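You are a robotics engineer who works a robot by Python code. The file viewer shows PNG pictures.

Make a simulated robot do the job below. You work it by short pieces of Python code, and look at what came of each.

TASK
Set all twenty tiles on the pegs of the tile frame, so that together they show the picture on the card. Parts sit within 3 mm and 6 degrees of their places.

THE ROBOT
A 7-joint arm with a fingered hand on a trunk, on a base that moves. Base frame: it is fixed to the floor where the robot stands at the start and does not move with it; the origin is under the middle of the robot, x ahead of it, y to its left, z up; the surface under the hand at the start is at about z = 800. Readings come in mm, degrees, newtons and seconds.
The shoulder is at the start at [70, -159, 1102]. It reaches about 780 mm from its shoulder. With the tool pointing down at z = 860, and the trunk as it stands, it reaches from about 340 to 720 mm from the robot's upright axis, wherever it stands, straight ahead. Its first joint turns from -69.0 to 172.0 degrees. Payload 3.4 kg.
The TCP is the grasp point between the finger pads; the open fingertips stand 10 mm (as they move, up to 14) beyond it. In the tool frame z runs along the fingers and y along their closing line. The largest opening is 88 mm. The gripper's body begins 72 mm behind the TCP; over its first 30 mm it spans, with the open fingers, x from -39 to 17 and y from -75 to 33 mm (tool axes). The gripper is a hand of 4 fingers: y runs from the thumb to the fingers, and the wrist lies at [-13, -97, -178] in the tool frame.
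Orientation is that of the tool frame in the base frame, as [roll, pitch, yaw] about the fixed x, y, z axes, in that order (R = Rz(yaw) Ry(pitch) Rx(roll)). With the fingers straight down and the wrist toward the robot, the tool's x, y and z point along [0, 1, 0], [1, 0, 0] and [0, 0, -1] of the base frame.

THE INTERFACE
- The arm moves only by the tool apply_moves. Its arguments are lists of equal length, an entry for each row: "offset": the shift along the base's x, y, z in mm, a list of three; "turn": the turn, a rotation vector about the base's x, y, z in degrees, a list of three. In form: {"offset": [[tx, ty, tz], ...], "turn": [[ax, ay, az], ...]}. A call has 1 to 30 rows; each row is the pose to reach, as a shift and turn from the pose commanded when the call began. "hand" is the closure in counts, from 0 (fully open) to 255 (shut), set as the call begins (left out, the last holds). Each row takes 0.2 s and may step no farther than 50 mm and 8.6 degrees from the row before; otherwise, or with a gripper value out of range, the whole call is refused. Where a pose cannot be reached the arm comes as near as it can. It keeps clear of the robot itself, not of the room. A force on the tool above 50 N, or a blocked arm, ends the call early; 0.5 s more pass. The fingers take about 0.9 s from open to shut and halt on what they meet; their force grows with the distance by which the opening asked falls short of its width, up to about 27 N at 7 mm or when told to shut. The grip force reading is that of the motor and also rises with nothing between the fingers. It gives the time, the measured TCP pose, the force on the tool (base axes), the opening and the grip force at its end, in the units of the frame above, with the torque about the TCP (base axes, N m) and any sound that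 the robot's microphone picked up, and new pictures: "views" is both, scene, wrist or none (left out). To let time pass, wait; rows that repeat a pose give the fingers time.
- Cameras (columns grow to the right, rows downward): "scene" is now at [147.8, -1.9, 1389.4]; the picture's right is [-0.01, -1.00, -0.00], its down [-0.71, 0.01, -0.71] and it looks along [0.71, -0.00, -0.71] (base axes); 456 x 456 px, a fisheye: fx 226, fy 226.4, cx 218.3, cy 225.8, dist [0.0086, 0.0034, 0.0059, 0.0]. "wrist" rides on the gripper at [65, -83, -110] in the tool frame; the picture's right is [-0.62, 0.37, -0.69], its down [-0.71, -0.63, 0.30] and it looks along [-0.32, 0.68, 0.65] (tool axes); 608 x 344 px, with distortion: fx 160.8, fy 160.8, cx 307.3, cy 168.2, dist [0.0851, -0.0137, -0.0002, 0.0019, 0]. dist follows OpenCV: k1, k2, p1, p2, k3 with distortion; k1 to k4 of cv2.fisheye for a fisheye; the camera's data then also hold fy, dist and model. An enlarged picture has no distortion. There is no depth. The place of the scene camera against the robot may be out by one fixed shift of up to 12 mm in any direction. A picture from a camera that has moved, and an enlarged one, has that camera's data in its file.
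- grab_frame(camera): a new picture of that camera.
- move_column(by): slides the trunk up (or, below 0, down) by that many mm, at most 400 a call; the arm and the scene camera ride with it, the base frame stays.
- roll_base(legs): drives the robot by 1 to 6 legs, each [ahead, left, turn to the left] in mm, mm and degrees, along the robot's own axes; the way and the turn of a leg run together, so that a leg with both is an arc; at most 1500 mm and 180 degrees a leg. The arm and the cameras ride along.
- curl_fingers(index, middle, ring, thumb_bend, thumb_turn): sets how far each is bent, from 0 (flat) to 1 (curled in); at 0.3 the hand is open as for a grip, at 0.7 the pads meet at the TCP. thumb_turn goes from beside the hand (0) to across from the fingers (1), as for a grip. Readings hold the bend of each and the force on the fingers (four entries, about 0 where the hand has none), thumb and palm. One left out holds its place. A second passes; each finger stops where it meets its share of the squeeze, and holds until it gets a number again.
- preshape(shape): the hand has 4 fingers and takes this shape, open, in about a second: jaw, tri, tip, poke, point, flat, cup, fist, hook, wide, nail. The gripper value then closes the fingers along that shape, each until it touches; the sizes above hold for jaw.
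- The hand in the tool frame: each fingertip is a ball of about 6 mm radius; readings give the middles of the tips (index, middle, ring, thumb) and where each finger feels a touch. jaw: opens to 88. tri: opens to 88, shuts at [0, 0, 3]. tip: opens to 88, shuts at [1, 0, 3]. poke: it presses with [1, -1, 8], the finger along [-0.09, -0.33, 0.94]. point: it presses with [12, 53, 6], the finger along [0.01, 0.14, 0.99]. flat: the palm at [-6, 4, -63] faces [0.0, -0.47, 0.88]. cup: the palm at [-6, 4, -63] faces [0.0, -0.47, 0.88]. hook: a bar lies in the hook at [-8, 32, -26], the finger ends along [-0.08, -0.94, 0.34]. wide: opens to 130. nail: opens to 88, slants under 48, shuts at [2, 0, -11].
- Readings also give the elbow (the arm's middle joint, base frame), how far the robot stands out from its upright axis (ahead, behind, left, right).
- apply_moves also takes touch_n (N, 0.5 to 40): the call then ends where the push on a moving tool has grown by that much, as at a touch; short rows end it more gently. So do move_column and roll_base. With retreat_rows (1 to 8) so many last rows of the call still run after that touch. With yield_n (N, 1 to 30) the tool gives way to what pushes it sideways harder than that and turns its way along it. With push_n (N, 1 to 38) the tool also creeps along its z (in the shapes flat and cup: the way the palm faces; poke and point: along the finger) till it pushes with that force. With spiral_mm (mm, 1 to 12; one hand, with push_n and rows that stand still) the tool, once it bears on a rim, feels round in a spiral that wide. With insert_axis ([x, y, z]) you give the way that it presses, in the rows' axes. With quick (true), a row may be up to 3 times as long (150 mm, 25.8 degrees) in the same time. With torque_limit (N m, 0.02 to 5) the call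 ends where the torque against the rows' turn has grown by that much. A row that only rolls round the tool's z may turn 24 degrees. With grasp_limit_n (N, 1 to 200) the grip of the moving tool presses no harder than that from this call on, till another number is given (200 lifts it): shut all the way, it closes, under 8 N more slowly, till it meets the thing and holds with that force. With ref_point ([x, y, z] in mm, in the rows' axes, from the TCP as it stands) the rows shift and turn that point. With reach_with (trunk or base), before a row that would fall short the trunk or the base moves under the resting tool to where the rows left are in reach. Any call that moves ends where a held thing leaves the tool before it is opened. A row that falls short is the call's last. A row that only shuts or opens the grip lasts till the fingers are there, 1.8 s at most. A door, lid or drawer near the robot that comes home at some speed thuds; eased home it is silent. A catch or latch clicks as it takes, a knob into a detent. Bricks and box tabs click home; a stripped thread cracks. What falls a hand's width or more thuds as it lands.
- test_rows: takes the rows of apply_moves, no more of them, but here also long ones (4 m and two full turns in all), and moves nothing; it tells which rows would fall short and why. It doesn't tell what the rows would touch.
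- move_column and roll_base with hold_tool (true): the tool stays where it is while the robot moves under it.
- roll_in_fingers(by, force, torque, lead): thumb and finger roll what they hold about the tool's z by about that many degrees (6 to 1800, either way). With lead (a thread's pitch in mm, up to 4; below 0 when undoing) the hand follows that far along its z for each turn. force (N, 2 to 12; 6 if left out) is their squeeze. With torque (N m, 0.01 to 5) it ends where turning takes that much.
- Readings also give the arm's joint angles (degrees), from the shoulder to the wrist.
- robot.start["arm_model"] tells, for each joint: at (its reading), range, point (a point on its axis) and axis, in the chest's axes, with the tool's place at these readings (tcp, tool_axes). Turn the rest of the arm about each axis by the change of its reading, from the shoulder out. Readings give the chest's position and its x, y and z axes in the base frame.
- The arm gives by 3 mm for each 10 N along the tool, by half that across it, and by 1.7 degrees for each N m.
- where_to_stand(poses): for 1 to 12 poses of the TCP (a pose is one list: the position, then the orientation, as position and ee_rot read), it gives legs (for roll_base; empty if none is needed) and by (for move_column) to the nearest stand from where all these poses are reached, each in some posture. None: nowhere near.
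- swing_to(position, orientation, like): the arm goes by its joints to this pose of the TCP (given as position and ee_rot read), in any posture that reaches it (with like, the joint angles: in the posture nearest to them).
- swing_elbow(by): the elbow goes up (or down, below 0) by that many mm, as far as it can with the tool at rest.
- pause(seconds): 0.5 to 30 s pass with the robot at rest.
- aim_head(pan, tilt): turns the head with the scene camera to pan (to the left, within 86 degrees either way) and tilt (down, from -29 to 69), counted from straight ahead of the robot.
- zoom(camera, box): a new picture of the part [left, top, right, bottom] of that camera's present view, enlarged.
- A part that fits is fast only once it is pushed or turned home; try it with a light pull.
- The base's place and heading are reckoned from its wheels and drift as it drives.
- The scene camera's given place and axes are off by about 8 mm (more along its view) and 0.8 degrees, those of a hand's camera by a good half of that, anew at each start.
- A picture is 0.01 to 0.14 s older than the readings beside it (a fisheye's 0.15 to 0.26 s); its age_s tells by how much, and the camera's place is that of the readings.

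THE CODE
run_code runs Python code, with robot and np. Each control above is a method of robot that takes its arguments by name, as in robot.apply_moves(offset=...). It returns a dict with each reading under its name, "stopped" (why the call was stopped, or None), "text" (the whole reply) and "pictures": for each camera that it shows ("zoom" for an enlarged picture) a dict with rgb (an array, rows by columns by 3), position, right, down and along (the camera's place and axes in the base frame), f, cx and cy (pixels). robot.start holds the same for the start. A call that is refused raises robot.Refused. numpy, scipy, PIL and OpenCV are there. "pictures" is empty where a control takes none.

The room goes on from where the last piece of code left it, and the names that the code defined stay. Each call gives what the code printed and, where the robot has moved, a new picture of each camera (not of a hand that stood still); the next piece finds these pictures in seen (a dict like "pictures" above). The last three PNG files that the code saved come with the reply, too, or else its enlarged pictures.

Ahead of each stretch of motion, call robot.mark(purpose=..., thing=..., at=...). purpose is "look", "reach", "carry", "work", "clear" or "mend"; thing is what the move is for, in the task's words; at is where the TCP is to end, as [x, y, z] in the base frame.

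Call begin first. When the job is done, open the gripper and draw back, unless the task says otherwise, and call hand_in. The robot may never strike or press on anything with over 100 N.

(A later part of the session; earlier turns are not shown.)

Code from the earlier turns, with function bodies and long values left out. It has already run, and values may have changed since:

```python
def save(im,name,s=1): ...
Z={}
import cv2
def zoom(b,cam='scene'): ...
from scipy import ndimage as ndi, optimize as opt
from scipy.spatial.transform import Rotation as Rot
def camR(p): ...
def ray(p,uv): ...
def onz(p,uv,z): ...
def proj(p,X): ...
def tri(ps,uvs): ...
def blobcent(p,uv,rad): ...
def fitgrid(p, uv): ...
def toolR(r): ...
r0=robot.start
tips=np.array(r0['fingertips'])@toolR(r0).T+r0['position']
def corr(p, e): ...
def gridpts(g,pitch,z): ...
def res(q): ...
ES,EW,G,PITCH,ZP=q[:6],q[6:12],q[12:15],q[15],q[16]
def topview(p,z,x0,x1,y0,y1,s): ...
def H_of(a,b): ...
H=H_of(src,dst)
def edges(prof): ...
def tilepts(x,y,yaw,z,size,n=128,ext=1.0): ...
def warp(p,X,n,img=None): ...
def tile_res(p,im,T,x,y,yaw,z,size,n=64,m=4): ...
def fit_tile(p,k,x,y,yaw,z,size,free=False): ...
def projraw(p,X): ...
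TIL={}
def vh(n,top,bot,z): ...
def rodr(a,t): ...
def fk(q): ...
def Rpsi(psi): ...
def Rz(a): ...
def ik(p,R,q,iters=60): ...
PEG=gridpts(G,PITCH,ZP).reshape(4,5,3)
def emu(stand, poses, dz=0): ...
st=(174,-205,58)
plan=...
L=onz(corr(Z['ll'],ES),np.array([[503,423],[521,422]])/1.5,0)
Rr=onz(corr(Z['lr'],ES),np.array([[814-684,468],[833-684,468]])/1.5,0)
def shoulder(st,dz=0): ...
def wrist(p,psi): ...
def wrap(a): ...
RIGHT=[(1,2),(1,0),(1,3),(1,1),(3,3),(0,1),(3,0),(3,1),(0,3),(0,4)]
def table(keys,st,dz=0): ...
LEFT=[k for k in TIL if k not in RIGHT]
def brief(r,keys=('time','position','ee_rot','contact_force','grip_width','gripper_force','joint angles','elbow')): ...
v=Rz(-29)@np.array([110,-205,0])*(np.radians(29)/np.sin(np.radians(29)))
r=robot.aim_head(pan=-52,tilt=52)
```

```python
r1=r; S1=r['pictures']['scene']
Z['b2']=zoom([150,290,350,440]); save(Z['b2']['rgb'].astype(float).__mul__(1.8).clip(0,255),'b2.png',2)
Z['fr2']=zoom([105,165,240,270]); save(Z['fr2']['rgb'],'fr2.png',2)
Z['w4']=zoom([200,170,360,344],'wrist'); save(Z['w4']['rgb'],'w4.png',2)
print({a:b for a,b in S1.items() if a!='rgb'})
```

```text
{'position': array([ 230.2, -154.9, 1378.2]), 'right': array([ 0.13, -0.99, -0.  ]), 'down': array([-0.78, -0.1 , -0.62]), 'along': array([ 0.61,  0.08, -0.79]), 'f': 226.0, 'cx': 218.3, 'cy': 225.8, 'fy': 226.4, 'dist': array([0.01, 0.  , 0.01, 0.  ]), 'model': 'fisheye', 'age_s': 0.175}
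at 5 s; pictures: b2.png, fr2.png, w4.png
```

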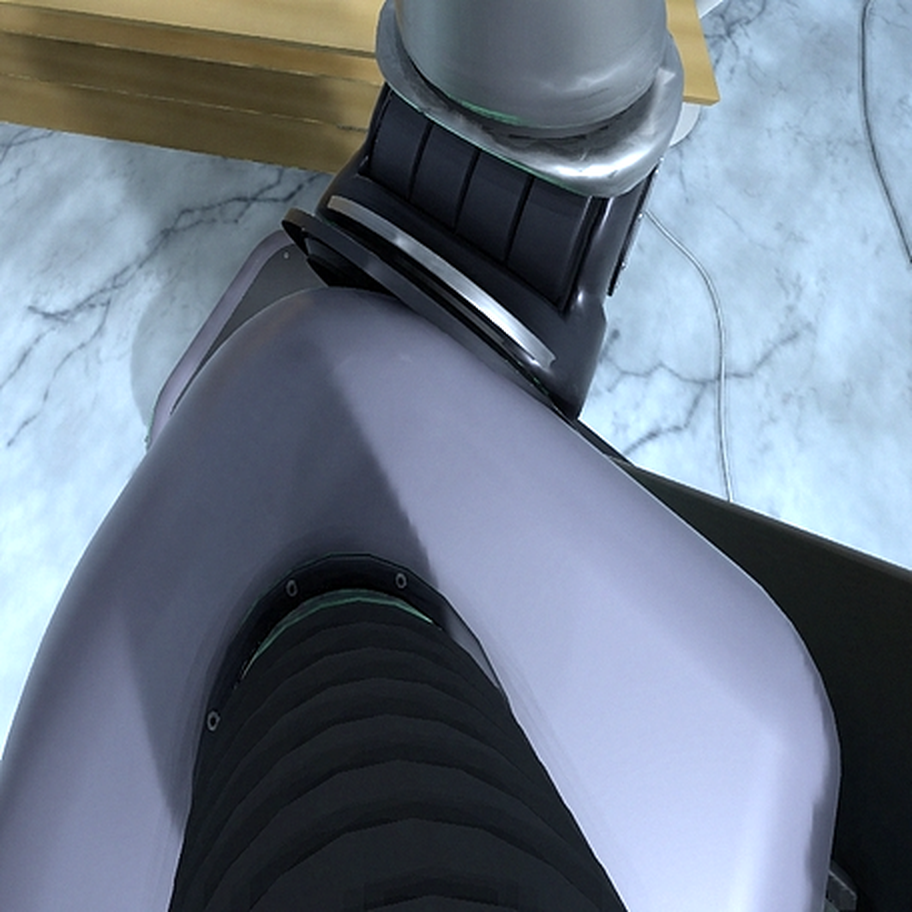

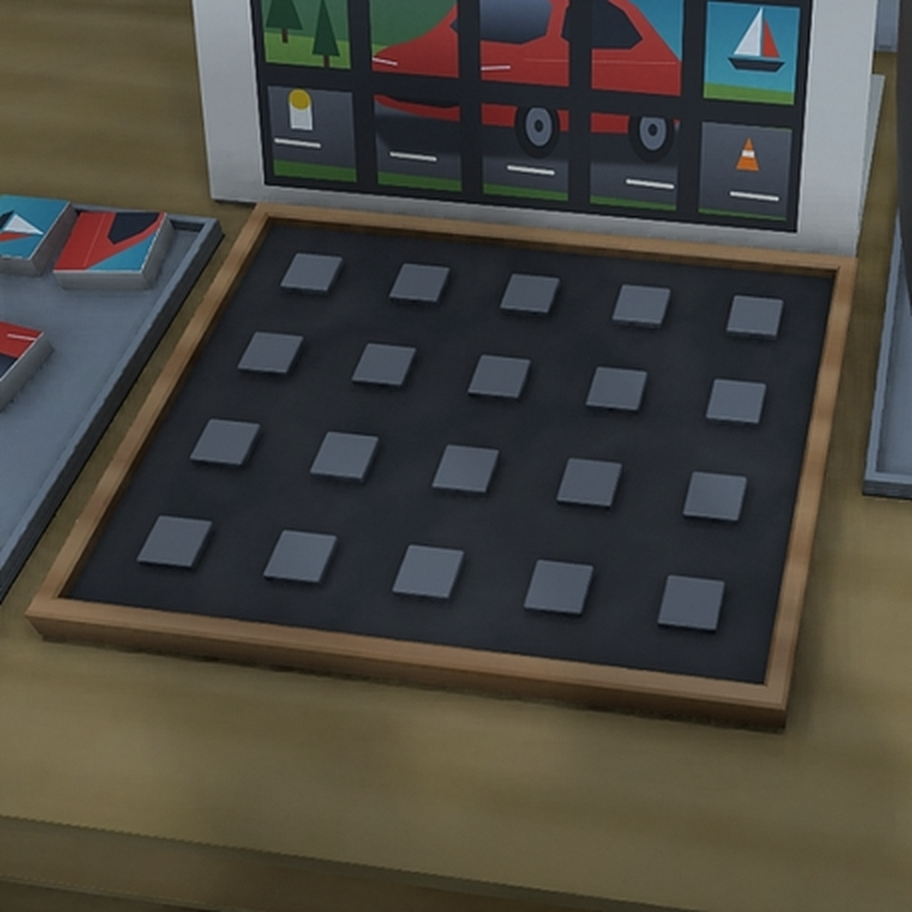

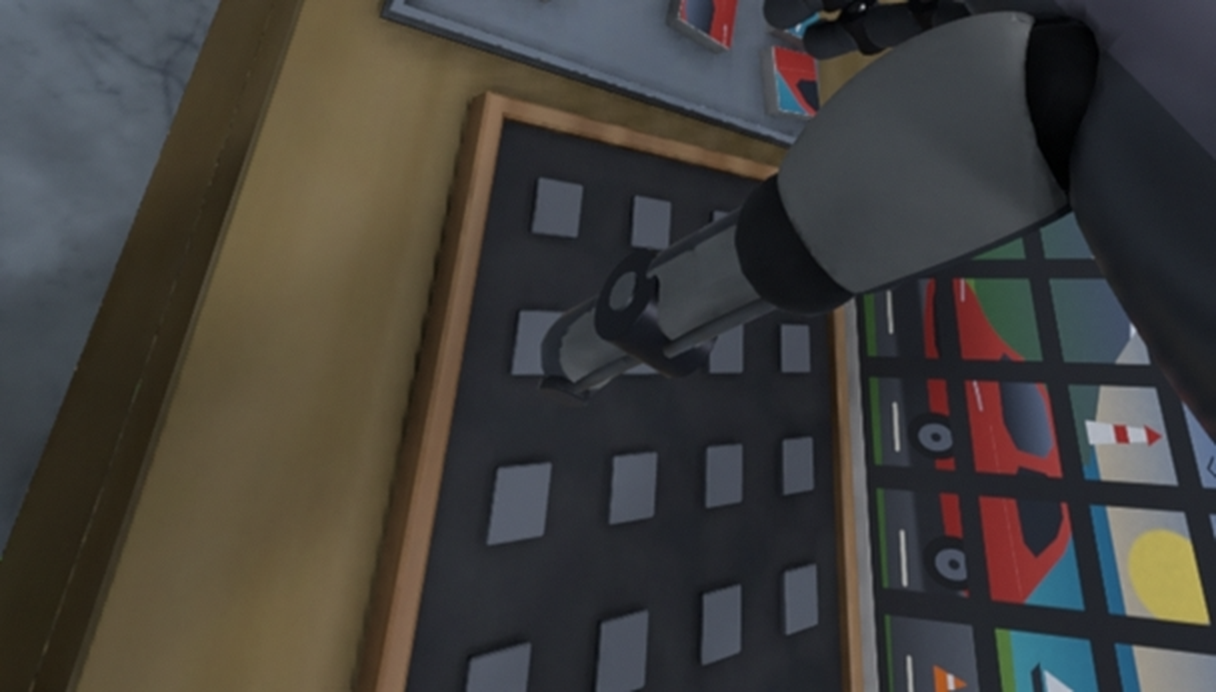

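```python
import time
def fit_square(p,x,y,yaw,z,side,search=5.,n=96,ext=44.):
    # rectified bright square on dark ground -> refined centre, yaw, side, quality
    for it in range(3):
        W=warp(p,tilepts(x,y,yaw,z,ext,n),n)
        if not np.isfinite(W).all(): return None
        g=cv2.GaussianBlur(W.mean(2).astype(np.float32),(0,0),.8); s=ext/n; c=(n-1)/2; h=side/2/s; R=search/s
        es=[];ok=True;sl=[];con=[]
        for rot in range(4):
            a=np.rot90(g,rot); lo=int(max(1,c-h-R)); hi=int(c-h+R)
            cols=np.arange(int(c-h*.65),int(c+h*.65)+1); d=np.gradient(a,axis=0)[lo-1:hi+2][:,cols]
            k=d[1:-1].argmax(0)+1; ii=np.arange(len(cols)); dm,d0,dp=d[k-1,ii],d[k,ii],d[k+1,ii]
            e=lo-1+k+.5*(dm-dp)/np.minimum(dm-2*d0+dp,-1e-3)
            A=np.polyfit(cols-c,e,1); rr=np.std(e-np.polyval(A,cols-c))*s
            es.append((c-A[1])*s); sl.append(A[0]); con.append((np.median(d0),rr))
        # rot0: top(+a), rot1: right(-b), rot2: bottom(-a), rot3: left(+b)
        da=(es[0]-es[2])/2; db=(es[3]-es[1])/2; cc,ss=np.cos(np.radians(yaw)),np.sin(np.radians(yaw))
        x+=cc*da-ss*db; y+=ss*da+cc*db; search=min(search,3.)
        dy=-np.degrees(np.mean(sl))
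    return dict(x=x,y=y,yaw=yaw+dy,sa=es[0]+es[2],sb=es[1]+es[3],con=min(c_[0] for c_ in con),rr=max(c_[1] for c_ in con))
def normxy(p,X):
    c=(np.atleast_2d(X)-p['position'])@camR(p).T; return c[:,:2]/c[:,2:]
def pegobs(p,e,g,z=None,pitch=None,skip=(),search=5.,verb=False):
    z=z or ZP; pitch=pitch or PITCH; pc=corr(p,e); P=gridpts(g,pitch,z); out={}
    for n,X in enumerate(P):
        if divmod(n,5) in skip: continue
        if ((X-pc['position'])@camR(pc)[2])<30: continue
        f=fit_square(pc,X[0],X[1],g[2],z,27.5,search)
        if f is None: continue
        good=f['rr']<.35 and abs(f['sa']-f['sb'])<1.6 and 25<f['sa']<30 and f['con']>1.5
        if verb: print(divmod(n,5),good,np.array([f['x']-X[0],f['y']-X[1],f['yaw'],f['sa'],f['sb'],f['con'],f['rr']]))
        if good: out[n]=normxy(pc,[f['x'],f['y'],z])[0]
    return out
o=pegobs(Z['frame'],ES,G,verb=True)
o=pegobs(Z['w1'],EW,G,verb=True)
for n,c in [('fr2',[(311,272),(755,316),(175,542),(692,602)])]: print(onz(corr(Z[n],ES),np.array(c)/2-.25,ZP))
print(onz(corr(Z['w4'],EW),np.array([(558,207),(519,503),(798,465)])/2-.25,ZP)); print(PEG[0,0],PEG[0,4],PEG[3,0],PEG[3,4],PEG[3,2],PEG[0,2])
Z['dk']=zoom([300,330,440,456]); save((Z['dk']['rgb'].astype(float)/255)**.5*255,'dk.png',1.5)
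```

```text
(0, 0) True [ 0.26 -0.07 -1.89 28.08 28.18 11.16  0.14]
(0, 1) True [ 0.59 -0.04 -2.18 28.02 28.25 10.39  0.1 ]
(0, 2) True [ 0.26  0.02 -1.45 29.19 28.26  9.14  0.11]
(0, 3) True [ 0.42  0.04 -2.29 29.24 28.2   8.58  0.08]
(0, 4) True [ 0.3  -0.03 -2.48 28.29 28.14  9.41  0.21]
(1, 0) True [ 0.18 -0.09 -1.85 28.27 28.2  12.4   0.17]
(1, 1) True [ 0.57 -0.03 -1.61 28.03 28.17 10.79  0.12]
(1, 2) True [ 0.16 -0.01 -2.39 27.44 28.23  9.64  0.27]
(1, 3) True [ 0.13 -0.08 -1.93 28.02 28.42 13.25  0.03]
(1, 4) True [ 0.49  0.03 -1.98 27.98 28.24 13.16  0.09]
(2, 0) True [-0.02 -0.08 -1.33 28.25 28.13 12.66  0.12]
(2, 1) True [ 0.14 -0.06 -2.26 28.53 28.19 11.25  0.08]
(2, 2) True [ 0.17  0.   -2.25 27.84 28.16 10.66  0.07]
(2, 3) True [ 0.01 -0.04 -1.72 28.61 28.08 13.07  0.05]
(2, 4) True [ 0.41 -0.05 -1.9  28.47 27.97 11.2   0.07]
(3, 0) True [-0.09 -0.13 -2.17 27.97 28.11 11.94  0.06]
(3, 1) True [ 0.14 -0.06 -2.32 28.08 28.09 12.94  0.07]
(3, 2) True [ 0.22  0.01 -2.62 27.96 28.08 11.2   0.13]
(3, 3) True [ 0.31  0.02 -2.21 27.92 28.01 14.86  0.03]
(3, 4) True [ 0.36  0.03 -1.66 28.41 28.17 12.41  0.06]
(0, 0) True [ 0.21 -0.35 -1.85 28.92 28.57  6.32  0.25]
(0, 1) True [ 0.28 -0.32 -1.86 29.07 28.53  5.6   0.19]
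(0, 2) True [ 0.38 -0.25 -2.22 29.07 28.64  5.42  0.21]
(0, 3) True [ 0.34 -0.27 -1.71 29.44 28.77  5.31  0.2 ]
(0, 4) True [ 0.36 -0.19 -2.18 29.53 28.83  5.86  0.1 ]
(1, 0) True [ 0.33 -0.55 -1.87 28.71 28.38  7.37  0.21]
(1, 1) True [ 0.45 -0.38 -2.54 28.61 28.49  6.84  0.17]
(1, 2) True [ 0.42 -0.32 -1.88 28.84 28.64  6.84  0.24]
(1, 3) True [ 0.46 -0.26 -1.84 29.01 28.57  7.31  0.1 ]
(1, 4) True [ 0.42 -0.22 -2.06 29.18 28.64  6.9   0.12]
(2, 0) True [ 0.51 -0.48 -2.02 28.36 28.28  9.44  0.12]
(2, 1) True [ 0.6  -0.29 -1.7  28.34 28.25  8.84  0.12]
(2, 2) True [ 0.54 -0.31 -2.7  28.46 28.43  8.39  0.14]
(2, 3) True [ 0.52 -0.3  -2.25 28.4  28.48  8.24  0.12]
(2, 4) True [ 0.36 -0.28 -1.76 28.7  28.48  7.98  0.08]
(3, 0) True [ 0.58 -0.5  -1.94 28.3  28.28 12.08  0.09]
(3, 1) True [ 0.56 -0.28 -2.24 28.2  28.16 10.32  0.08]
(3, 2) True [ 0.55 -0.21 -2.29 28.12 28.22  9.82  0.11]
(3, 3) True [ 0.51 -0.31 -1.88 28.24 28.36 10.97  0.09]
(3, 4) True [ 0.39 -0.33 -2.11 28.39 28.26 10.08  0.1 ]
[[790.06 192.32 830.32]
 [781.05 -69.13 830.32]
 [593.78 198.21 830.32]
 [585.94 -62.76 830.32]]
[[597.22 214.04 830.32]
 [592.34  82.15 830.32]
 [789.94  75.73 830.32]]
[791.01 196.73 830.32] [780.74 -64.98 830.32] [594.74 204.43 830.32] [584.47 -57.27 830.32] [589.6   73.58 830.32] [785.88  65.88 830.32]
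at 5 s; pictures: dk.png
```

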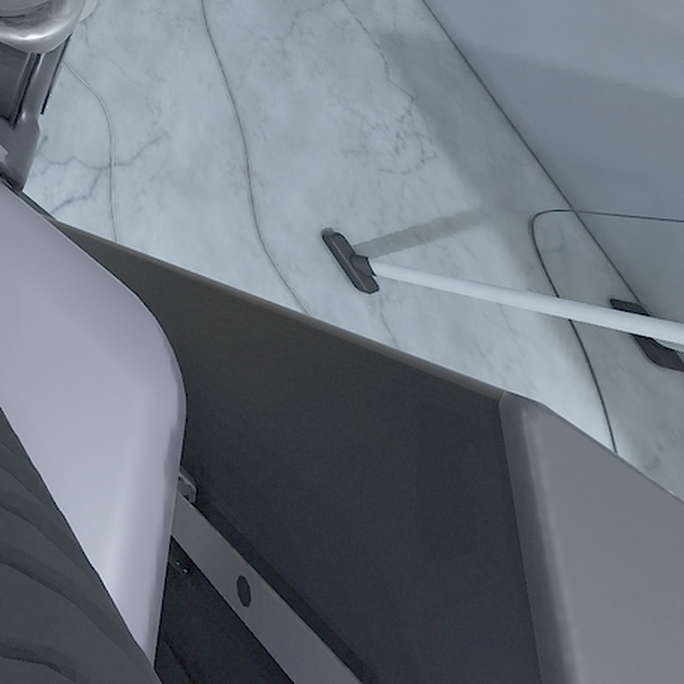

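```python
SHOTS=[]
def addshot(cam,p,stand,obs,head=0):
    SHOTS.append(dict(cam=cam,p={k:p[k] for k in ('position','right','down','along')},stand=stand,obs=obs,head=head))
addshot('scene',Z['frame'],0,pegobs(Z['frame'],ES,G)); 
o=pegobs(Z['w1'],EW,G); o.update(pegobs(Z['w3'],EW,G)); addshot('wrist',Z['w1'],0,o)
addshot('scene',Z['fr2'],1,pegobs(Z['fr2'],ES,G+[0,-5,.3]),59.4)
Z['w5']=zoom([190,180,370,344],'wrist')
o=pegobs(Z['w5'],EW,G+[3,9,0],verb=True); addshot('wrist',Z['w5'],1,o)
TIPOBS=[('wrist',Z['wh'],tips,np.array([[635,157],[667,199],[711,233],[437,575]])/2-.25,2.5)]
CAL=dict(es=ES.copy(),ew=EW.copy(),sh=np.zeros(3),pitch=PITCH,z=ZP,g={0:G.copy(),1:G.copy()})
ZOBS=[]
from scipy.sparse import lil_matrix
def scenecorr(p,es,sh,head):
    q=corr(p,es); q['position']=q['position']+Rz(head)@sh; return q
def bundle(verb=True,use=None):
    shots=[s for s in SHOTS if len(s['obs'])>=1 and (use is None or s['cam'] in use)]; sts=sorted(CAL['g'])
    x0=np.r_[CAL['es'],CAL['ew'],CAL['sh'],CAL['pitch'],CAL['z'],np.concatenate([CAL['g'][s] for s in sts]),np.zeros(6*len(shots))]
    nb=17+3*len(sts)
    def res(x):
        es,ew,sh,pitch,z=x[:6],x[6:12],x[12:15],x[15],x[16]; out=[es/[.6,.6,.6,4,4,6],ew/[.4,.4,.4,3,3,4],sh/6]
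        for s_ in sts[1:]: out.append((x[17+3*sts.index(s_):][:3]-x[17:20])/[30,30,3])
        for zz,sg in ZOBS: out.append([(z-zz)/sg])
        for cam,p,X,uv,sg in TIPOBS: out.append((proj(corr(p,ew),X)-uv).ravel()/sg)
        for i,s in enumerate(shots):
            d=x[nb+6*i:nb+6*i+6]; g=x[17+3*sts.index(s['stand']):][:3]
            p=corr(s['p'],ew+d) if s['cam']=='wrist' else scenecorr(s['p'],es+d,sh,s['head'])
            ids=list(s['obs']); X=gridpts(g,pitch,z)[ids]; dist=np.linalg.norm(X-p['position'],axis=1)[:,None]
            out.append(((normxy(p,X)-np.array([s['obs'][k] for k in ids]))/(.0006+.1/dist)).ravel())
            out.append(d/([.1,.1,.1,.6,.6,.6] if s['cam']=='wrist' else [.15,.15,.15,1,1,1]))
        return np.concatenate(out)
    r=opt.least_squares(res,x0,loss='soft_l1',f_scale=2.,x_scale='jac',max_nfev=15); x=r.x
    sd=np.sqrt(np.diag(np.linalg.pinv(r.jac.T@r.jac)))
    CAL.update(es=x[:6],ew=x[6:12],sh=x[12:15],pitch=x[15],z=x[16])
    for i,s in enumerate(sts): CAL['g'][s]=x[17+3*i:20+3*i]
    if verb:
        print('es',x[:6],'sh',x[12:15],'\new',x[6:12],sd[6:12],'\npitch,z',x[15:17],sd[15:17],'rms',np.std(r.fun).round(2))
        for i,s in enumerate(sts): print('stand',s,CAL['g'][s],sd[17+3*i:20+3*i])
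    return x[nb:].reshape(-1,6)
print(bundle())
```

```text
(0, 0) False [-7.09 -6.3  -2.82 28.91 29.33  0.15  2.99]
(0, 1) False [ 0.86  1.65 -0.72 28.57 28.81  5.84  0.35]
(0, 2) True [ 1.37  1.38 -0.26 28.95 28.6   6.76  0.33]
(0, 3) True [ 1.82  0.9  -1.11 28.68 28.47  7.3   0.28]
(1, 0) False [-131.98   -7.96   -2.38   27.28   30.28    0.28    1.74]
(1, 1) False [ 1.35 -0.47 -6.12 26.34 25.27  4.59  2.25]
(1, 2) True [ 1.05  0.96 -1.18 29.01 28.53  7.06  0.12]
(2, 0) True [-0.29  0.9  -1.04 28.47 28.7   8.38  0.27]
(2, 1) True [ 2.22 66.33 -1.23 28.58 28.71  8.4   0.25]
(2, 2) True [ 0.64  0.46 -1.93 28.6  28.34  9.72  0.17]
(3, 0) True [-0.4   0.61 -1.59 28.24 28.26  9.93  0.13]
(3, 1) False [ 2.86  0.09  3.88 33.93 28.74  0.56  9.61]
(3, 2) True [ 0.44  0.09 -1.61 28.35 28.25 11.56  0.11]
es [-0.75  0.11  1.11 -6.54  0.71 -6.17] sh [0.82 0.18 0.03] 
ew [ 0.6   0.17 -0.05 -0.74  2.82  0.66] [0.24 0.14 0.21 0.61 0.93 1.65] 
pitch,z [ 65.53 830.45] [1.15 6.34] rms 15.66
stand 0 [687.89  69.77  -2.29] [4.59 2.31 0.32]
stand 1 [688.54  72.68  -2.09] [5.53 2.67 0.33]
[[-0.02  0.02 -0.04  0.29  0.17 -0.47]
 [ 0.02  0.    0.03  0.02 -0.06 -0.12]
 [-0.   -0.28  0.11 -2.54 -0.11  0.23]
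 [-0.5  -0.18 -0.01 -0.6   2.36 -0.54]]
at 5 s; pictures: 065_zoom.png
```

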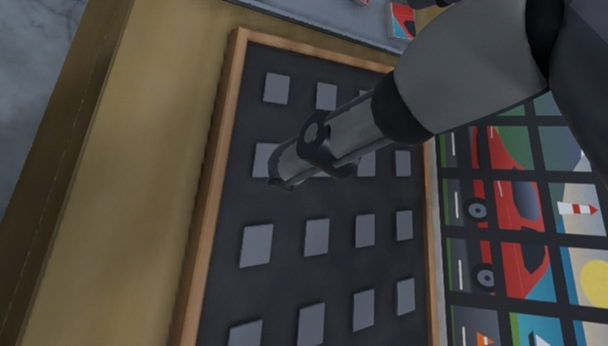

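```python
def pegobs(p,e,g,z=None,pitch=None,skip=(),search=5.,verb=False,pc=None):
    z=z or CAL['z']; pitch=pitch or CAL['pitch']; pc=pc or corr(p,e); P=gridpts(g,pitch,z); out={}
    for n,X in enumerate(P):
        if divmod(n,5) in skip: continue
        if ((X-pc['position'])@camR(pc)[2])<30: continue
        f=fit_square(pc,X[0],X[1],g[2],z,28,search)
        if f is None: continue
        good=f['rr']<.4 and abs(f['sa']-f['sb'])<1.4 and 26<f['sa']<30.5 and f['con']>1.5 and np.hypot(f['x']-X[0],f['y']-X[1])<search+3
        if verb: print(divmod(n,5),good,np.array([f['x']-X[0],f['y']-X[1],f['yaw'],f['sa'],f['sb'],f['con'],f['rr']]))
        if good: out[n]=normxy(pc,[f['x'],f['y'],z])[0]
    return out
SHOTS[3]['obs']=pegobs(Z['w5'],EW,G+[3,9,0])
print([len(s['obs']) for s in SHOTS])
print(bundle(use=['wrist']))
print(bundle())
```

```text
[20, 20, 20, 8]
es [-0.  0.  0. -0.  0.  0.] sh [-0.  0.  0.] 
ew [ 0.41  0.24  0.17 -0.49  1.74  0.4 ] [0.26 0.14 0.24 0.6  1.01 1.63] 
pitch,z [ 65.94 829.15] [ 9.64 50.36] rms 0.29
stand 0 [690.66  69.98  -2.57] [34.72 17.19  0.37]
stand 1 [691.05  78.02  -2.2 ] [44.13 11.65  0.38]
[[ 0.02  0.03  0.    0.12 -0.05 -0.11]
 [ 0.01 -0.01  0.01 -0.12  0.06  0.11]]
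es [ -0.79   0.12   1.13 -10.73   2.75 -15.79] sh [ 5.21 -1.97 -0.11] 
ew [ 0.47  0.18  0.07 -0.39  1.79 -0.16] [0.22 0.13 0.21 0.6  0.9  1.62] 
pitch,z [ 66.66 825.81] [1.17 6.46] rms 0.43
stand 0 [692.89  72.    -2.44] [4.61 2.33 0.31]
stand 1 [693.99  76.71  -2.05] [5.67 2.   0.31]
[[-0.01  0.08  0.03  0.34  0.38 -0.72]
 [ 0.05  0.05  0.02  0.17 -0.28  0.01]
 [ 0.02 -0.05  0.02  0.25 -0.17  0.42]
 [-0.02 -0.03 -0.01 -0.2   0.31 -0.1 ]]
at 5 s; pictures: none, as the robot has not moved
```

```python
robot.mark(purpose='reach',thing='the tiles in the right tray',at=[537,196,1064])
v=Rz(-59.4)@np.array([52,2,0])
r=robot.roll_base(legs=[[float(v[0]),float(v[1]),0]]); print(r['text'])
r=robot.preshape(shape='tri'); print(r['text'])
```

```text
time: 7.6
position: [524.4, 196.2, 1062.9]
ee_rot: [-179.9, -0.1, 149.3]
contact_force: [0.4, -0.1, 0.2]
wrist_torque: [0.03, 0.01, 0.01]
grip_width: 87.5
gripper_force: 0.0
shape: jaw
bend: [0.3, 0.3, 0.3, 0.3, 0.97]
finger forces: [0.1, 0.0, 0.0, 0.0, 0.1, 0.1]
fingertips: [[4.5, 49.1, 2.1], [-8.8, 50.1, 3.0], [-23.5, 50.1, -0.2], [0.4, -50.5, 0.9]]
joint angles: [162.2, 10.2, 13.8, 104.0, -38.9, -27.9, 35.4]
elbow: [417.0, -154.6, 1356.6]
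trunk travel left (down, up): [-725.0, 115.0]
robot x, y, heading: [151.5, -207.0, 59.4]
stands out: [603.0, 254.0, 251.0, 263.0]
chest position: [153.8, -208.2, 1101.6]
chest axes: [[0.5091, 0.8607, -0.0015], [-0.8607, 0.5091, 0.0019], [0.0024, 0.0003, 1.0]]
head pan, tilt: [-52.0, 51.9]
stops so far: 1
stopped in leg 1: the robot was blocked (base on something outside, ahead, 0.13 m up); the commanded pose is now the measured one
time: 8.5
position: [522.3, 196.9, 1063.9]
ee_rot: [-180.0, 0.0, 149.3]
contact_force: [-0.5, -0.1, 0.8]
wrist_torque: [0.01, 0.01, 0.0]
grip_width: 86.5
gripper_force: 0.1
shape: tri
bend: [0.31, 0.3, 0.92, 0.3, 0.97]
finger forces: [0.1, 0.1, 0.1, 0.1, 0.1, 0.0]
fingertips: [[6.5, 49.0, 2.6], [-6.7, 50.0, 2.4], [-20.7, -6.0, -41.0], [0.4, -50.5, 0.9]]
joint angles: [162.2, 10.2, 13.8, 104.0, -38.9, -27.9, 35.4]
elbow: [417.0, -154.6, 1356.6]
trunk travel left (down, up): [-725.0, 115.0]
robot x, y, heading: [151.5, -207.1, 59.4]
stands out: [602.0, 254.0, 251.0, 261.0]
chest position: [152.3, -208.8, 1102.0]
chest axes: [[0.509, 0.8607, -0.0005], [-0.8607, 0.509, 0.001], [0.0011, -0.0001, 1.0]]
head pan, tilt: [-52.0, 51.9]
stops so far: 1
at 9 s; pictures: scene, wrist
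```

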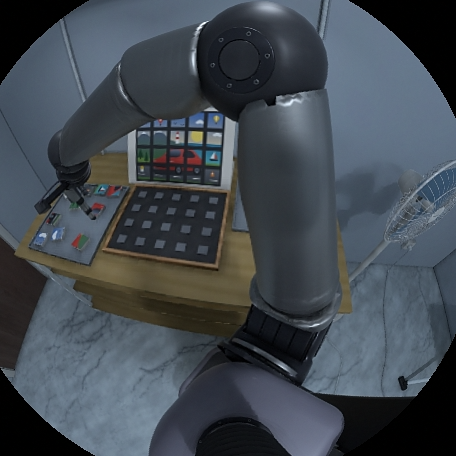

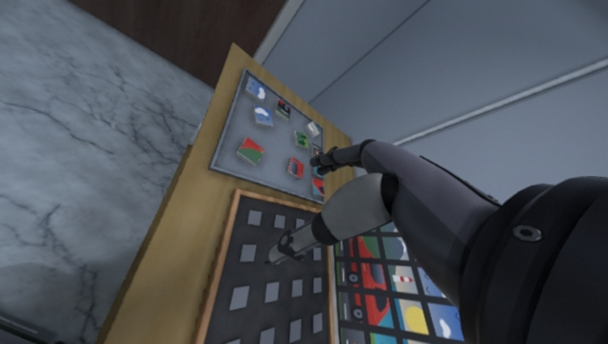

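```python
r2=r
Z['fr3']=zoom([100,165,240,275]); Z['w6']=zoom([185,180,365,344],'wrist')
CAL['g'][2]=CAL['g'][1].copy()
addshot('scene',Z['fr3'],2,pegobs(Z['fr3'],None,CAL['g'][2],pc=scenecorr(Z['fr3'],CAL['es'],CAL['sh'],59.4)),59.4)
addshot('wrist',Z['w6'],2,pegobs(Z['w6'],CAL['ew'],CAL['g'][2]))
print([len(s['obs']) for s in SHOTS]); bundle()
# tiles in stand 0 with the present calibration -> grid frame
def sc0(n): return scenecorr(Z[n],CAL['es'],CAL['sh'],0)
def togrid(v,g): return np.r_[(Rz(-g[2])@[v[0]-g[0],v[1]-g[1],0])[:2],v[2]-g[2]]
def fromgrid(v,g): return np.r_[g[:2]+(Rz(g[2])@[v[0],v[1],0])[:2],v[2]+g[2]]
TG={}
po=corr(Z['all'],ES)
for k,v in TIL.items():
    X=onz(sc0('all'),proj(po,[v[0],v[1],833]),CAL['z']+3)[0]; TG[k]=togrid([X[0],X[1],v[2]],CAL['g'][0])
# card pose
pcard=sc0('card'); ob=np.array([[0,0,0],[4*123.3+98,0,0],[4*123.3+98,3*123.35+98,0],[0,3*123.35+98,0]],float)
uvc=cv2.perspectiveTransform((ob[:,:2]+[19.05,18.9])[None],np.linalg.inv(H))[0]
ok,rv,tv_=cv2.solvePnP(ob,uvc,np.array([[pcard['f'],0,pcard['cx']],[0,pcard['f'],pcard['cy']],[0,0,1]]),None,flags=cv2.SOLVEPNP_IPPE)
Rc=camR(pcard).T@cv2.Rodrigues(rv)[0]; print(Rc)
nrm=Rc[:,2]; BL=onz(sc0('frame'),np.array([[116,275]])/2,CAL['z']-15)[0]
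def oncard(p,uv):
    d=ray(p,uv); return p['position']+d*(((BL-p['position'])@nrm)/(d@nrm))[:,None]
pz=dict(pcard); pz.update(f=795.3,cx=310.8,cy=476.7)
CARD=oncard(pz,[(32,107),(420,104),(413,381),(57,382)]); print(CARD)
CARDG=np.array([np.r_[togrid([c[0],c[1],0],CAL['g'][0])[:2],c[2]-CAL['z']] for c in CARD]); print(CARDG)
for k in TG: print(k,TG[k],fromgrid(TG[k],CAL['g'][2]))
save(np.hstack([Z['fr3']['rgb'],zoom([190,100,260,200])['rgb']]),'fr3.png',1.5)
```

```text
[20, 20, 20, 8, 20, 9]
es [ -0.75   0.18   1.15 -10.87   2.01 -16.68] sh [-0.51 -1.82  2.4 ] 
ew [ 0.51  0.21  0.07 -0.5   2.05  0.55] [0.22 0.12 0.2  0.58 0.88 1.6 ] 
pitch,z [ 67.93 818.67] [1.05 5.83] rms 0.36
stand 0 [697.77  73.88  -2.43] [4.24 2.14 0.31]
stand 1 [700.32  75.8   -2.06] [5.14 1.95 0.31]
stand 2 [700.87  74.96  -2.05] [4.61 1.83 0.31]
[[-0.03 -0.48  0.88]
 [-1.    0.02 -0.02]
 [-0.01 -0.88 -0.48]]
[[1025.97  291.97 1067.62]
 [1014.76 -126.53 1065.98]
 [ 871.48 -123.87  801.33]
 [ 883.23  300.35  803.7 ]]
[[ 318.67  231.8   248.94]
 [ 325.19 -186.81  247.3 ]
 [ 181.93 -190.22  -17.34]
 [ 175.7   234.13  -14.97]]
(1, 4) [  84.32  505.42 -129.86] [ 803.21  577.04 -131.91]
(3, 4) [102.3  409.03 -84.59] [817.73 480.06 -86.64]
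(2, 4) [114.66 335.32 -89.98] [827.45 405.96 -92.03]
(2, 3) [109.12 266.15 -82.59] [819.44 337.04 -84.64]
(2, 0) [  24.68  420.18 -164.75] [ 740.57  493.99 -166.8 ]
(2, 2) [  7.87 302.33 170.54] [719.55 376.82 168.49]
(3, 2) [-62.37 496.69  86.95] [656.31 573.56  84.9 ]
(0, 0) [-126.21  422.73  108.42] [589.86 501.93 106.37]
(0, 2) [-162.32  501.86    1.03] [556.61 582.31  -1.03]
(2, 1) [-140.25  293.9  -105.66] [ 571.22  373.69 -107.71]
(1, 0) [ 118.37 -392.9   -78.45] [ 805.1  -321.92  -80.5 ]
(1, 2) [  41.09 -403.42  -18.03] [ 727.5  -329.67  -20.08]
(0, 1) [  89.34 -494.16 -102.82] [ 772.47 -422.08 -104.87]
(0, 3) [ 177.11 -514.86 -171.63] [ 859.44 -445.9  -173.68]
(0, 4) [ 267.38 -521.55   90.47] [ 949.42 -455.82   88.42]
(3, 0) [ 219.21 -427.09   35.57] [ 904.65 -359.7    33.52]
(1, 3) [  97.14 -311.15  -89.07] [ 786.81 -239.47  -91.12]
(3, 3) [ 161.13 -322.25  178.76] [ 850.37 -252.85  176.71]
(1, 1) [ 194.39 -253.9    -5.57] [ 886.05 -185.73   -7.62]
(3, 1) [ 298.48 -292.68   57.43] [ 988.68 -228.21   55.38]
at 9 s; pictures: fr3.png
```

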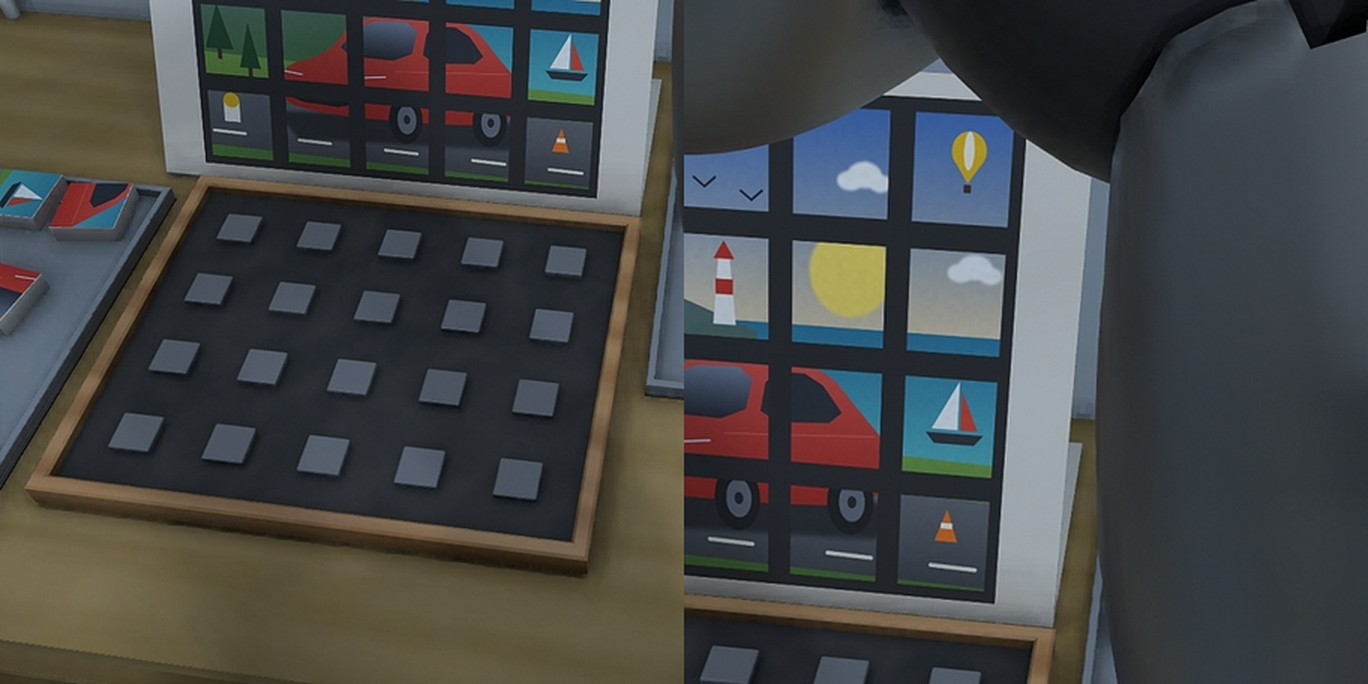

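```python
STAND=2; LAST=r2
def sdist(pt,t,size):
    d=(Rz(-t[2])@[pt[0]-t[0],pt[1]-t[1],0])[:2]; q=np.abs(d)-size/2
    return np.linalg.norm(np.maximum(q,0))+min(q.max(),0)
def clearance(k,m,others,size=None):
    size=size or CAL['pitch']*.795; t=TG[k]; R=Rz(t[2]+m)[:2,:2]; out=[]
    for pts in ([(-size/2-6,0)],[(size/2+6,6.6),(size/2+6,-6.6)]):
        out.append(min([(round(sdist(t[:2]+R@p,TG[o],size)-6,1),o) for p in pts for o in others if o!=k]+[(99,None)]))
    return out
for grp in (RIGHT,LEFT):
    for k in grp:
        print(k,*[(round(wrap(TG[k][2]+m-2)),[(float(a),b) for a,b in clearance(k,m,grp)]) for m in (0,90)])
def psi_of(r):
    R=toolR(r); return np.degrees(np.arctan2(R[1,1],R[0,1]))
def Rt(psi,tilt=0): return Rpsi(psi)@Rot.from_euler('y',tilt,degrees=True).as_matrix()
def shoulder_now(r=None):
    r=r or LAST; return np.array(r['chest position'])+np.array(r['chest axes']).T@[69.5,-158,0]
def sm(x): x=np.clip(x,0,1); return x*x*(3-2*x)
def timed(P,A,vmax=42.,wmax=8.0,acc=16.):
    # P: dense positions, A: dense [psi,tilt]; returns indices for rows with eased ends
    ds=np.maximum(np.linalg.norm(np.diff(P,axis=0),axis=1)/vmax,np.linalg.norm(np.diff(A,axis=0),axis=1)/wmax)+1e-9
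    s=np.r_[0,np.cumsum(ds)]; L=s[-1]; a=acc/vmax
    for n in range(1,200):
        v=np.minimum(1,np.minimum(np.arange(1,n+1),np.arange(n,0,-1))*a)
        if v.sum()>=L: break
    u=np.cumsum(v)/v.sum()*L
    return np.c_[[np.interp(u,s,P[:,i]) for i in range(3)]].T,np.c_[[np.interp(u,s,A[:,i]) for i in range(2)]].T
def rows_for(P,A,r=None):
    r=r or LAST; p0=np.array(r['position']); R0_=toolR(r); off=(P-p0); turn=[]; psi0=psi_of(r)
    for a in A:
        rv=Rot.from_matrix(Rt(*a)@R0_.T).as_rotvec(degrees=True)
        want=a[0]-(A[0][0]+wrap(psi0-A[0][0]))
        if abs(want)>150 and rv[2]*want<0: n_=np.linalg.norm(rv); rv=rv/n_*(n_-360)
        turn.append(rv)
    return off.round(2).tolist(),np.array(turn).round(3).tolist()
def tilt_of(r):
    R=Rpsi(psi_of(r)).T@toolR(r); return np.degrees(np.arctan2(R[0,2],R[2,2]))
def path(p1,psi1,tilt1=0,up=0,down=0,bulge=(0,0,0),r=None,**kw):
    # cubic curve: leaves upward by 'up', arrives from above by 'down'
    r=r or LAST; p0=np.array(r['position']); p1=np.array(p1,float); t=np.linspace(0,1,400)[:,None]
    a=.1 if up else 0; b=.9 if down else 1
    h=sm((t-a)/(b-a)); P=p0+(p1-p0)*h+np.array(bulge)*4*h*(1-h)
    if up or down:
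        z0=p0[2]+up; z1=p1[2]+down
        P[:,2]=(z0+(z1-z0)*h+bulge[2]*4*h*(1-h)-up*(1-np.clip(t/.35,0,1))**2-down*np.clip((t-.65)/.35,0,1)**2)[:,0]
    A=np.c_[psi_of(r)+(psi1-psi_of(r))*h,tilt_of(r)+(tilt1-tilt_of(r))*h]
    return timed(P,A,**kw)
def card_clear(P,A):
    g=CAL['g'][STAND]; C=np.array([np.r_[fromgrid([c[0],c[1],0],g)[:2],c[2]+CAL['z']] for c in CARDG])
    u,v=np.meshgrid(np.linspace(0,1,45),np.linspace(0,1,30)); X=C[3]+u.reshape(-1,1)*(C[2]-C[3])+v.reshape(-1,1)*(C[0]-C[3])
    sph=[([65,-83,-110],16),([30,-85,-125],14),([-13,-97,-178],45),([-10,-55,-120],45),([-10,-10,-80],36),([-10,25,-55],28),([0,45,-25],18),([0,40,3],12),([0,-40,3],10),([0,-48,-40],16)]
    return min(np.linalg.norm(X-(p+Rt(*a)@c),axis=1).min()-rad for p,a in zip(P,A) for c,rad in sph)
def check(P,A,test=True):
    Sx=shoulder_now(); d=[np.linalg.norm(p+Rt(*a)@[-12.5,-97,-178]-Sx) for p,a in zip(P,A)]
    off,turn=rows_for(P,A); t=robot.test_rows(offset=off[-30:],turn=turn[-30:])['text'].split('\nfingertips')[0] if test else ''
    print('rows',len(P),'wrist dist %.0f..%.0f'%(min(d),max(d)),'card %.0f'%card_clear(P,A),t)
    return 'every row' in t
def go(P,A,**kw):
    global LAST
    off,turn=rows_for(P,A); LAST=robot.apply_moves(offset=off,turn=turn,**kw); brief(LAST); return LAST
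for tgt in [([630,40,960],62),([727,-330,880],70)]:
    P,A=path(*tgt); check(P,A)
```

```text
(1, 2) (-20, [(73.5, (1, 0)), (12.9, (1, 0))]) (70, [(40.7, (0, 1)), (23.0, (1, 0))])
(1, 0) (-80, [(16.6, (1, 3)), (39.4, (0, 1))]) (10, [(8.5, (1, 2)), (24.8, (3, 3))])
(1, 3) (-91, [(35.5, (3, 3)), (17.7, (1, 0))]) (-1, [(58.2, (1, 0)), (-2.0, (3, 3))])
(1, 1) (-8, [(38.5, (3, 3)), (43.2, (3, 1))]) (82, [(3.4, (3, 3)), (69.5, (3, 3))])
(3, 3) (177, [(35.8, (1, 1)), (-2.4, (1, 3))]) (-93, [(5.5, (1, 1)), (9.6, (1, 0))])
(0, 1) (-105, [(31.2, (1, 0)), (56.6, (0, 3))]) (-15, [(43.4, (1, 2)), (17.7, (0, 3))])
(3, 0) (34, [(32.6, (0, 3)), (69.9, (3, 3))]) (124, [(34.9, (0, 4)), (39.5, (1, 0))])
(3, 1) (55, [(66.3, (1, 1)), (83.5, (1, 1))]) (145, [(99.0, None), (42.0, (1, 1))])
(0, 3) (-174, [(24.5, (0, 4)), (24.0, (0, 1))]) (-84, [(37.2, (3, 0)), (46.1, (0, 4))])
(0, 4) (88, [(56.2, (0, 3)), (41.1, (3, 0))]) (178, [(88.0, (0, 3)), (21.7, (0, 3))])
(1, 4) (-132, [(87.9, (3, 4)), (27.4, (2, 0))]) (-42, [(68.8, (2, 0)), (36.6, (3, 4))])
(3, 4) (-87, [(22.0, (1, 4)), (7.2, (2, 4))]) (3, [(6.4, (2, 0)), (37.2, (2, 4))])
(2, 4) (-92, [(8.7, (3, 4)), (1.3, (2, 3))]) (-2, [(38.1, (2, 2)), (29.7, (2, 3))])
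(2, 3) (-85, [(3.4, (2, 4)), (68.0, (2, 4))]) (5, [(41.3, (2, 2)), (25.4, (2, 4))])
(2, 0) (-167, [(10.7, (3, 4)), (51.7, (3, 2))]) (-77, [(49.3, (3, 2)), (31.1, (3, 4))])
(2, 2) (169, [(33.2, (2, 3)), (72.5, (2, 0))]) (-101, [(46.7, (2, 0)), (66.0, (2, 3))])
(3, 2) (85, [(38.9, (0, 0)), (62.6, (0, 2))]) (175, [(53.6, (2, 0)), (31.5, (0, 0))])
(0, 0) (106, [(67.5, (2, 1)), (13.7, (0, 2))]) (-164, [(32.2, (3, 2)), (50.3, (0, 2))])
(0, 2) (-1, [(64.7, (0, 0)), (33.7, (3, 2))]) (89, [(22.0, (0, 0)), (63.1, (3, 2))])
(2, 1) (-108, [(58.0, (0, 0)), (99.0, None)]) (-18, [(84.5, (0, 0)), (78.2, (2, 2))])
rows 7 wrist dist 327..389 card 265 every row is in reach
rows 16 wrist dist 283..432 card 203 every row is in reach
at 9 s; pictures: scene, wrist
```

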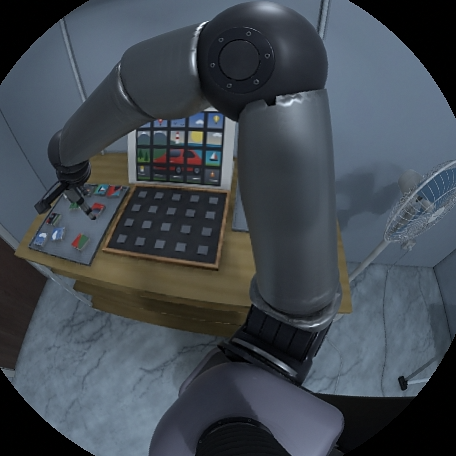

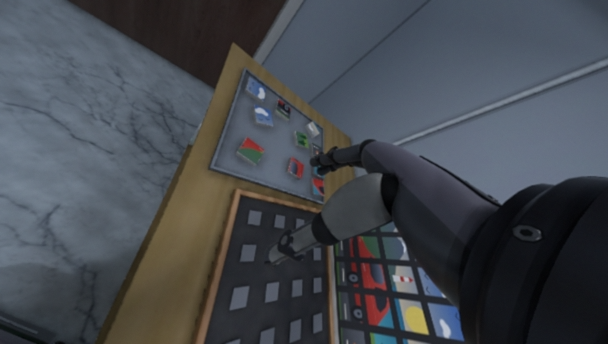

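```python
robot.mark(purpose='reach',thing='the lighthouse tile',at=[727,-330,825])
P,A=path([670,-70,925],66)
if check(P,A): r=go(P,A,hand=58,views='both'); print(r['fingertips'],r['bend'])
def wrist_pegs(r,skip=(),search=5.,verb=False,g=None):
    # zoomed views that cover the pegs; returns observations
    pw=r['pictures']['wrist']; g=CAL['g'][STAND] if g is None else g; Pg=gridpts(g,CAL['pitch'],CAL['z']); pc=corr(pw,CAL['ew']); out={}
    for n,X in enumerate(Pg):
        if divmod(n,5) in skip: continue
        C=X+np.array([[a,b,0] for a in (-34,34) for b in (-34,34)])
        if (((C-pc['position'])@camR(pc)[2])/np.linalg.norm(C-pc['position'],axis=1)).min()<.4: continue
        uv=projraw(pc,C); c=projraw(pc,X)[0]
        if not(12<c[0]<596 and 12<c[1]<332): continue
        z=zoomw(uv)
        o=pegobs(z,CAL['ew'],g,skip=[divmod(m,5) for m in range(20) if m!=n],search=search,verb=verb); out.update(o)
    return out
def zoomw(uv,minh=58):
    lo=uv.min(0); hi=uv.max(0); c=(lo+hi)/2; h=max(hi[1]-lo[1],(hi[0]-lo[0])/1.75,minh)/2; w=max((hi[0]-lo[0])/2,min(h*1.75,h*1.2))
    b=[max(0,c[0]-w),max(0,c[1]-h),min(608,c[0]+w),min(344,c[1]+h)]
    return zoom(b,'wrist')
t0=time.time(); o=wrist_pegs(r,search=8,verb=True); print(time.time()-t0)
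save(zoom([100,60,420,344],'wrist')['rgb'],'w.png',2)
```

```text
rows 10 wrist dist 311..388 card 214 every row is in reach
None time=12.4 position=[668.5, -72.0, 926.9] ee_rot=[-179.9, 0.1, 156.0] contact_force=[0.1, 0.3, 0.4] grip_width=67.4 gripper_force=0.0 joint angles=[167.3, 23.9, -43.2, 123.3, 69.5, -23.3, -119.2] elbow=[475.3, -231.6, 1341.9]
[[7.4, 40.4, 2.8], [-8.0, 40.0, 3.0], [-21.0, -5.8, -45.9], [-0.4, -40.5, 2.6]] [0.39, 0.39, 0.95, 0.4, 0.98]
(0, 0) True [ 0.34  0.92 -2.17 29.68 30.68  7.17  0.35]
(0, 1) True [ 0.31  0.78 -2.02 29.64 30.36  8.04  0.14]
(0, 2) False [ 29.67  -2.97 -87.3    0.96  28.47   0.19 104.61]
(0, 3) True [ 0.16  0.44 -2.34 29.67 29.61 10.9   0.31]
(1, 0) True [ 0.1   0.9  -1.71 29.56 30.78  7.81  0.36]
(1, 1) True [-0.04  0.71 -1.78 29.66 30.39  8.76  0.17]
(1, 2) True [-0.11  0.57 -1.97 29.67 29.88 10.94  0.11]
(1, 3) True [-0.09  0.49 -1.81 29.56 29.56 13.6   0.14]
(1, 4) True [-0.11  0.36 -1.92 29.47 29.42 13.24  0.14]
(2, 0) False [ 0.02  1.25 -2.93 29.39 29.97  8.65  0.56]
(2, 1) True [-0.18  0.66 -2.13 29.53 30.38  9.26  0.2 ]
(2, 2) True [-0.26  0.63 -1.88 29.53 29.72 10.67  0.23]
(2, 3) True [-0.28  0.52 -1.81 29.45 29.48 11.52  0.09]
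(2, 4) True [-0.32  0.11 -2.17 29.51 30.   11.64  0.25]
(3, 0) False [-0.11  1.46 -1.71 29.6  29.71  8.24  0.56]
(3, 1) True [-0.22  1.11 -1.55 29.57 29.5  10.48  0.36]
(3, 2) True [-0.33  0.69 -2.1  29.43 29.58 11.52  0.28]
(3, 3) True [-0.38  0.51 -1.99 29.43 29.47 13.76  0.05]
(3, 4) True [-0.32  0.43 -1.84 29.08 29.15 12.66  0.08]
9.857983827590942
at 12 s; pictures: scene, wrist, w.png
```

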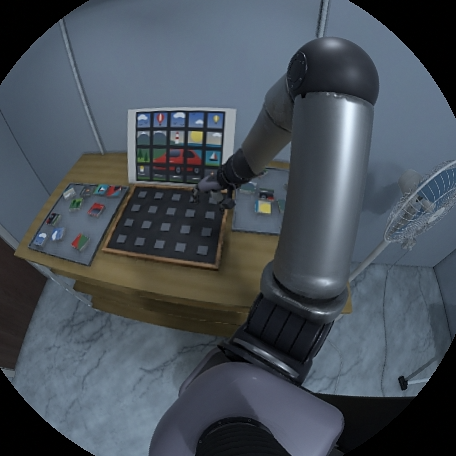

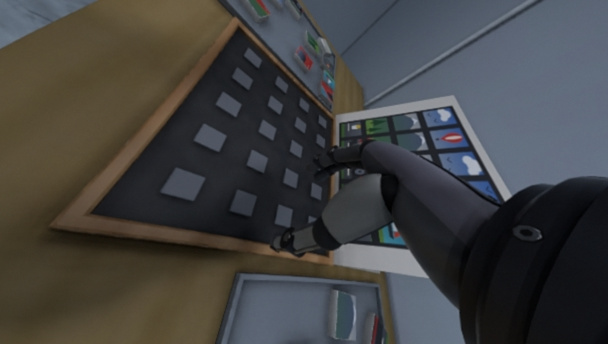

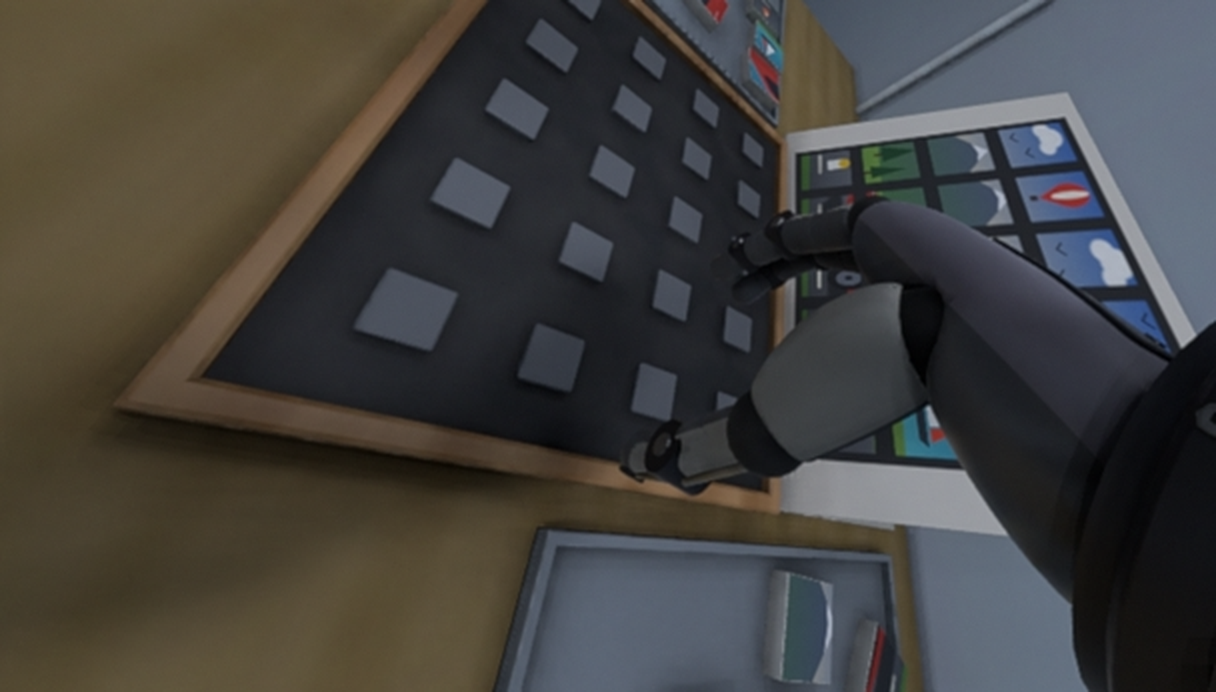

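```python
addshot('wrist',r['pictures']['wrist'],2,o); print(bundle()[-1])
def regrid():
    for k,v in TIL.items():
        X=onz(sc0('all'),proj(po,[v[0],v[1],833]),CAL['z']+3)[0]; TG[k]=togrid([X[0],X[1],v[2]],CAL['g'][0])
regrid()
def tile_now(k): return fromgrid(TG[k],CAL['g'][STAND])
t=tile_now((1,2)); print(t)
P,A=path([t[0],t[1],CAL['z']+3+24],t[2]+90,down=15)
if check(P,A): r=go(P,A,views='both')
def look_tile(r,k,v,z,size=None,free=False,ext=42):
    size=size or TSIZE; pc=corr(r['pictures']['wrist'],CAL['ew'])
    C=tilepts(v[0],v[1],v[2],z,ext*4,2); zz=zoomw(projraw(pc,C)); p=corr(zz,CAL['ew'])
    return p
TSIZE=CAL['pitch']*.795
p=look_tile(r,(1,2),t,CAL['z']+3); q,e=fit_tile(p,(1,2),*t,CAL['z']+3,TSIZE,True); print(q,e)
save(p['rgb'],'w.png',2)
save(np.nan_to_num(warp(p,tilepts(*q[:3],CAL['z']+3,q[3],400,1.6),400)),'t.png',1.5)
```

```text
es [ -0.75   0.2    1.18 -10.84   2.11 -16.54] sh [ 0.02 -1.59  2.3 ] 
ew [ 0.49  0.22  0.08 -0.5   1.98  0.54] [0.12 0.09 0.13 0.56 0.74 1.57] 
pitch,z [ 67.81 819.35] [0.2  1.56] rms 0.35
stand 0 [697.46  73.62  -2.46] [1.46 1.31 0.19]
stand 1 [699.73  75.77  -2.09] [1.6  1.22 0.19]
stand 2 [700.33  74.82  -2.09] [1.32 0.83 0.17]
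[ 0.   -0.01 -0.02 -0.06 -0.01  0.09]
[ 726.55 -329.1   -20.09]
rows 9 wrist dist 323..433 card 178 every row is in reach
None time=14.7 position=[728.9, -328.4, 845.4] ee_rot=[179.8, -0.2, 160.0] contact_force=[0.7, -0.4, 0.6] grip_width=67.4 gripper_force=0.0 joint angles=[149.7, 50.0, -78.7, 92.9, 69.7, -65.3, -143.6] elbow=[568.2, -277.7, 1233.8]
[ 719.85 -328.04  -20.13   41.9 ] 14.976987021293462
at 15 s; pictures: scene, wrist, w.png, t.png
```

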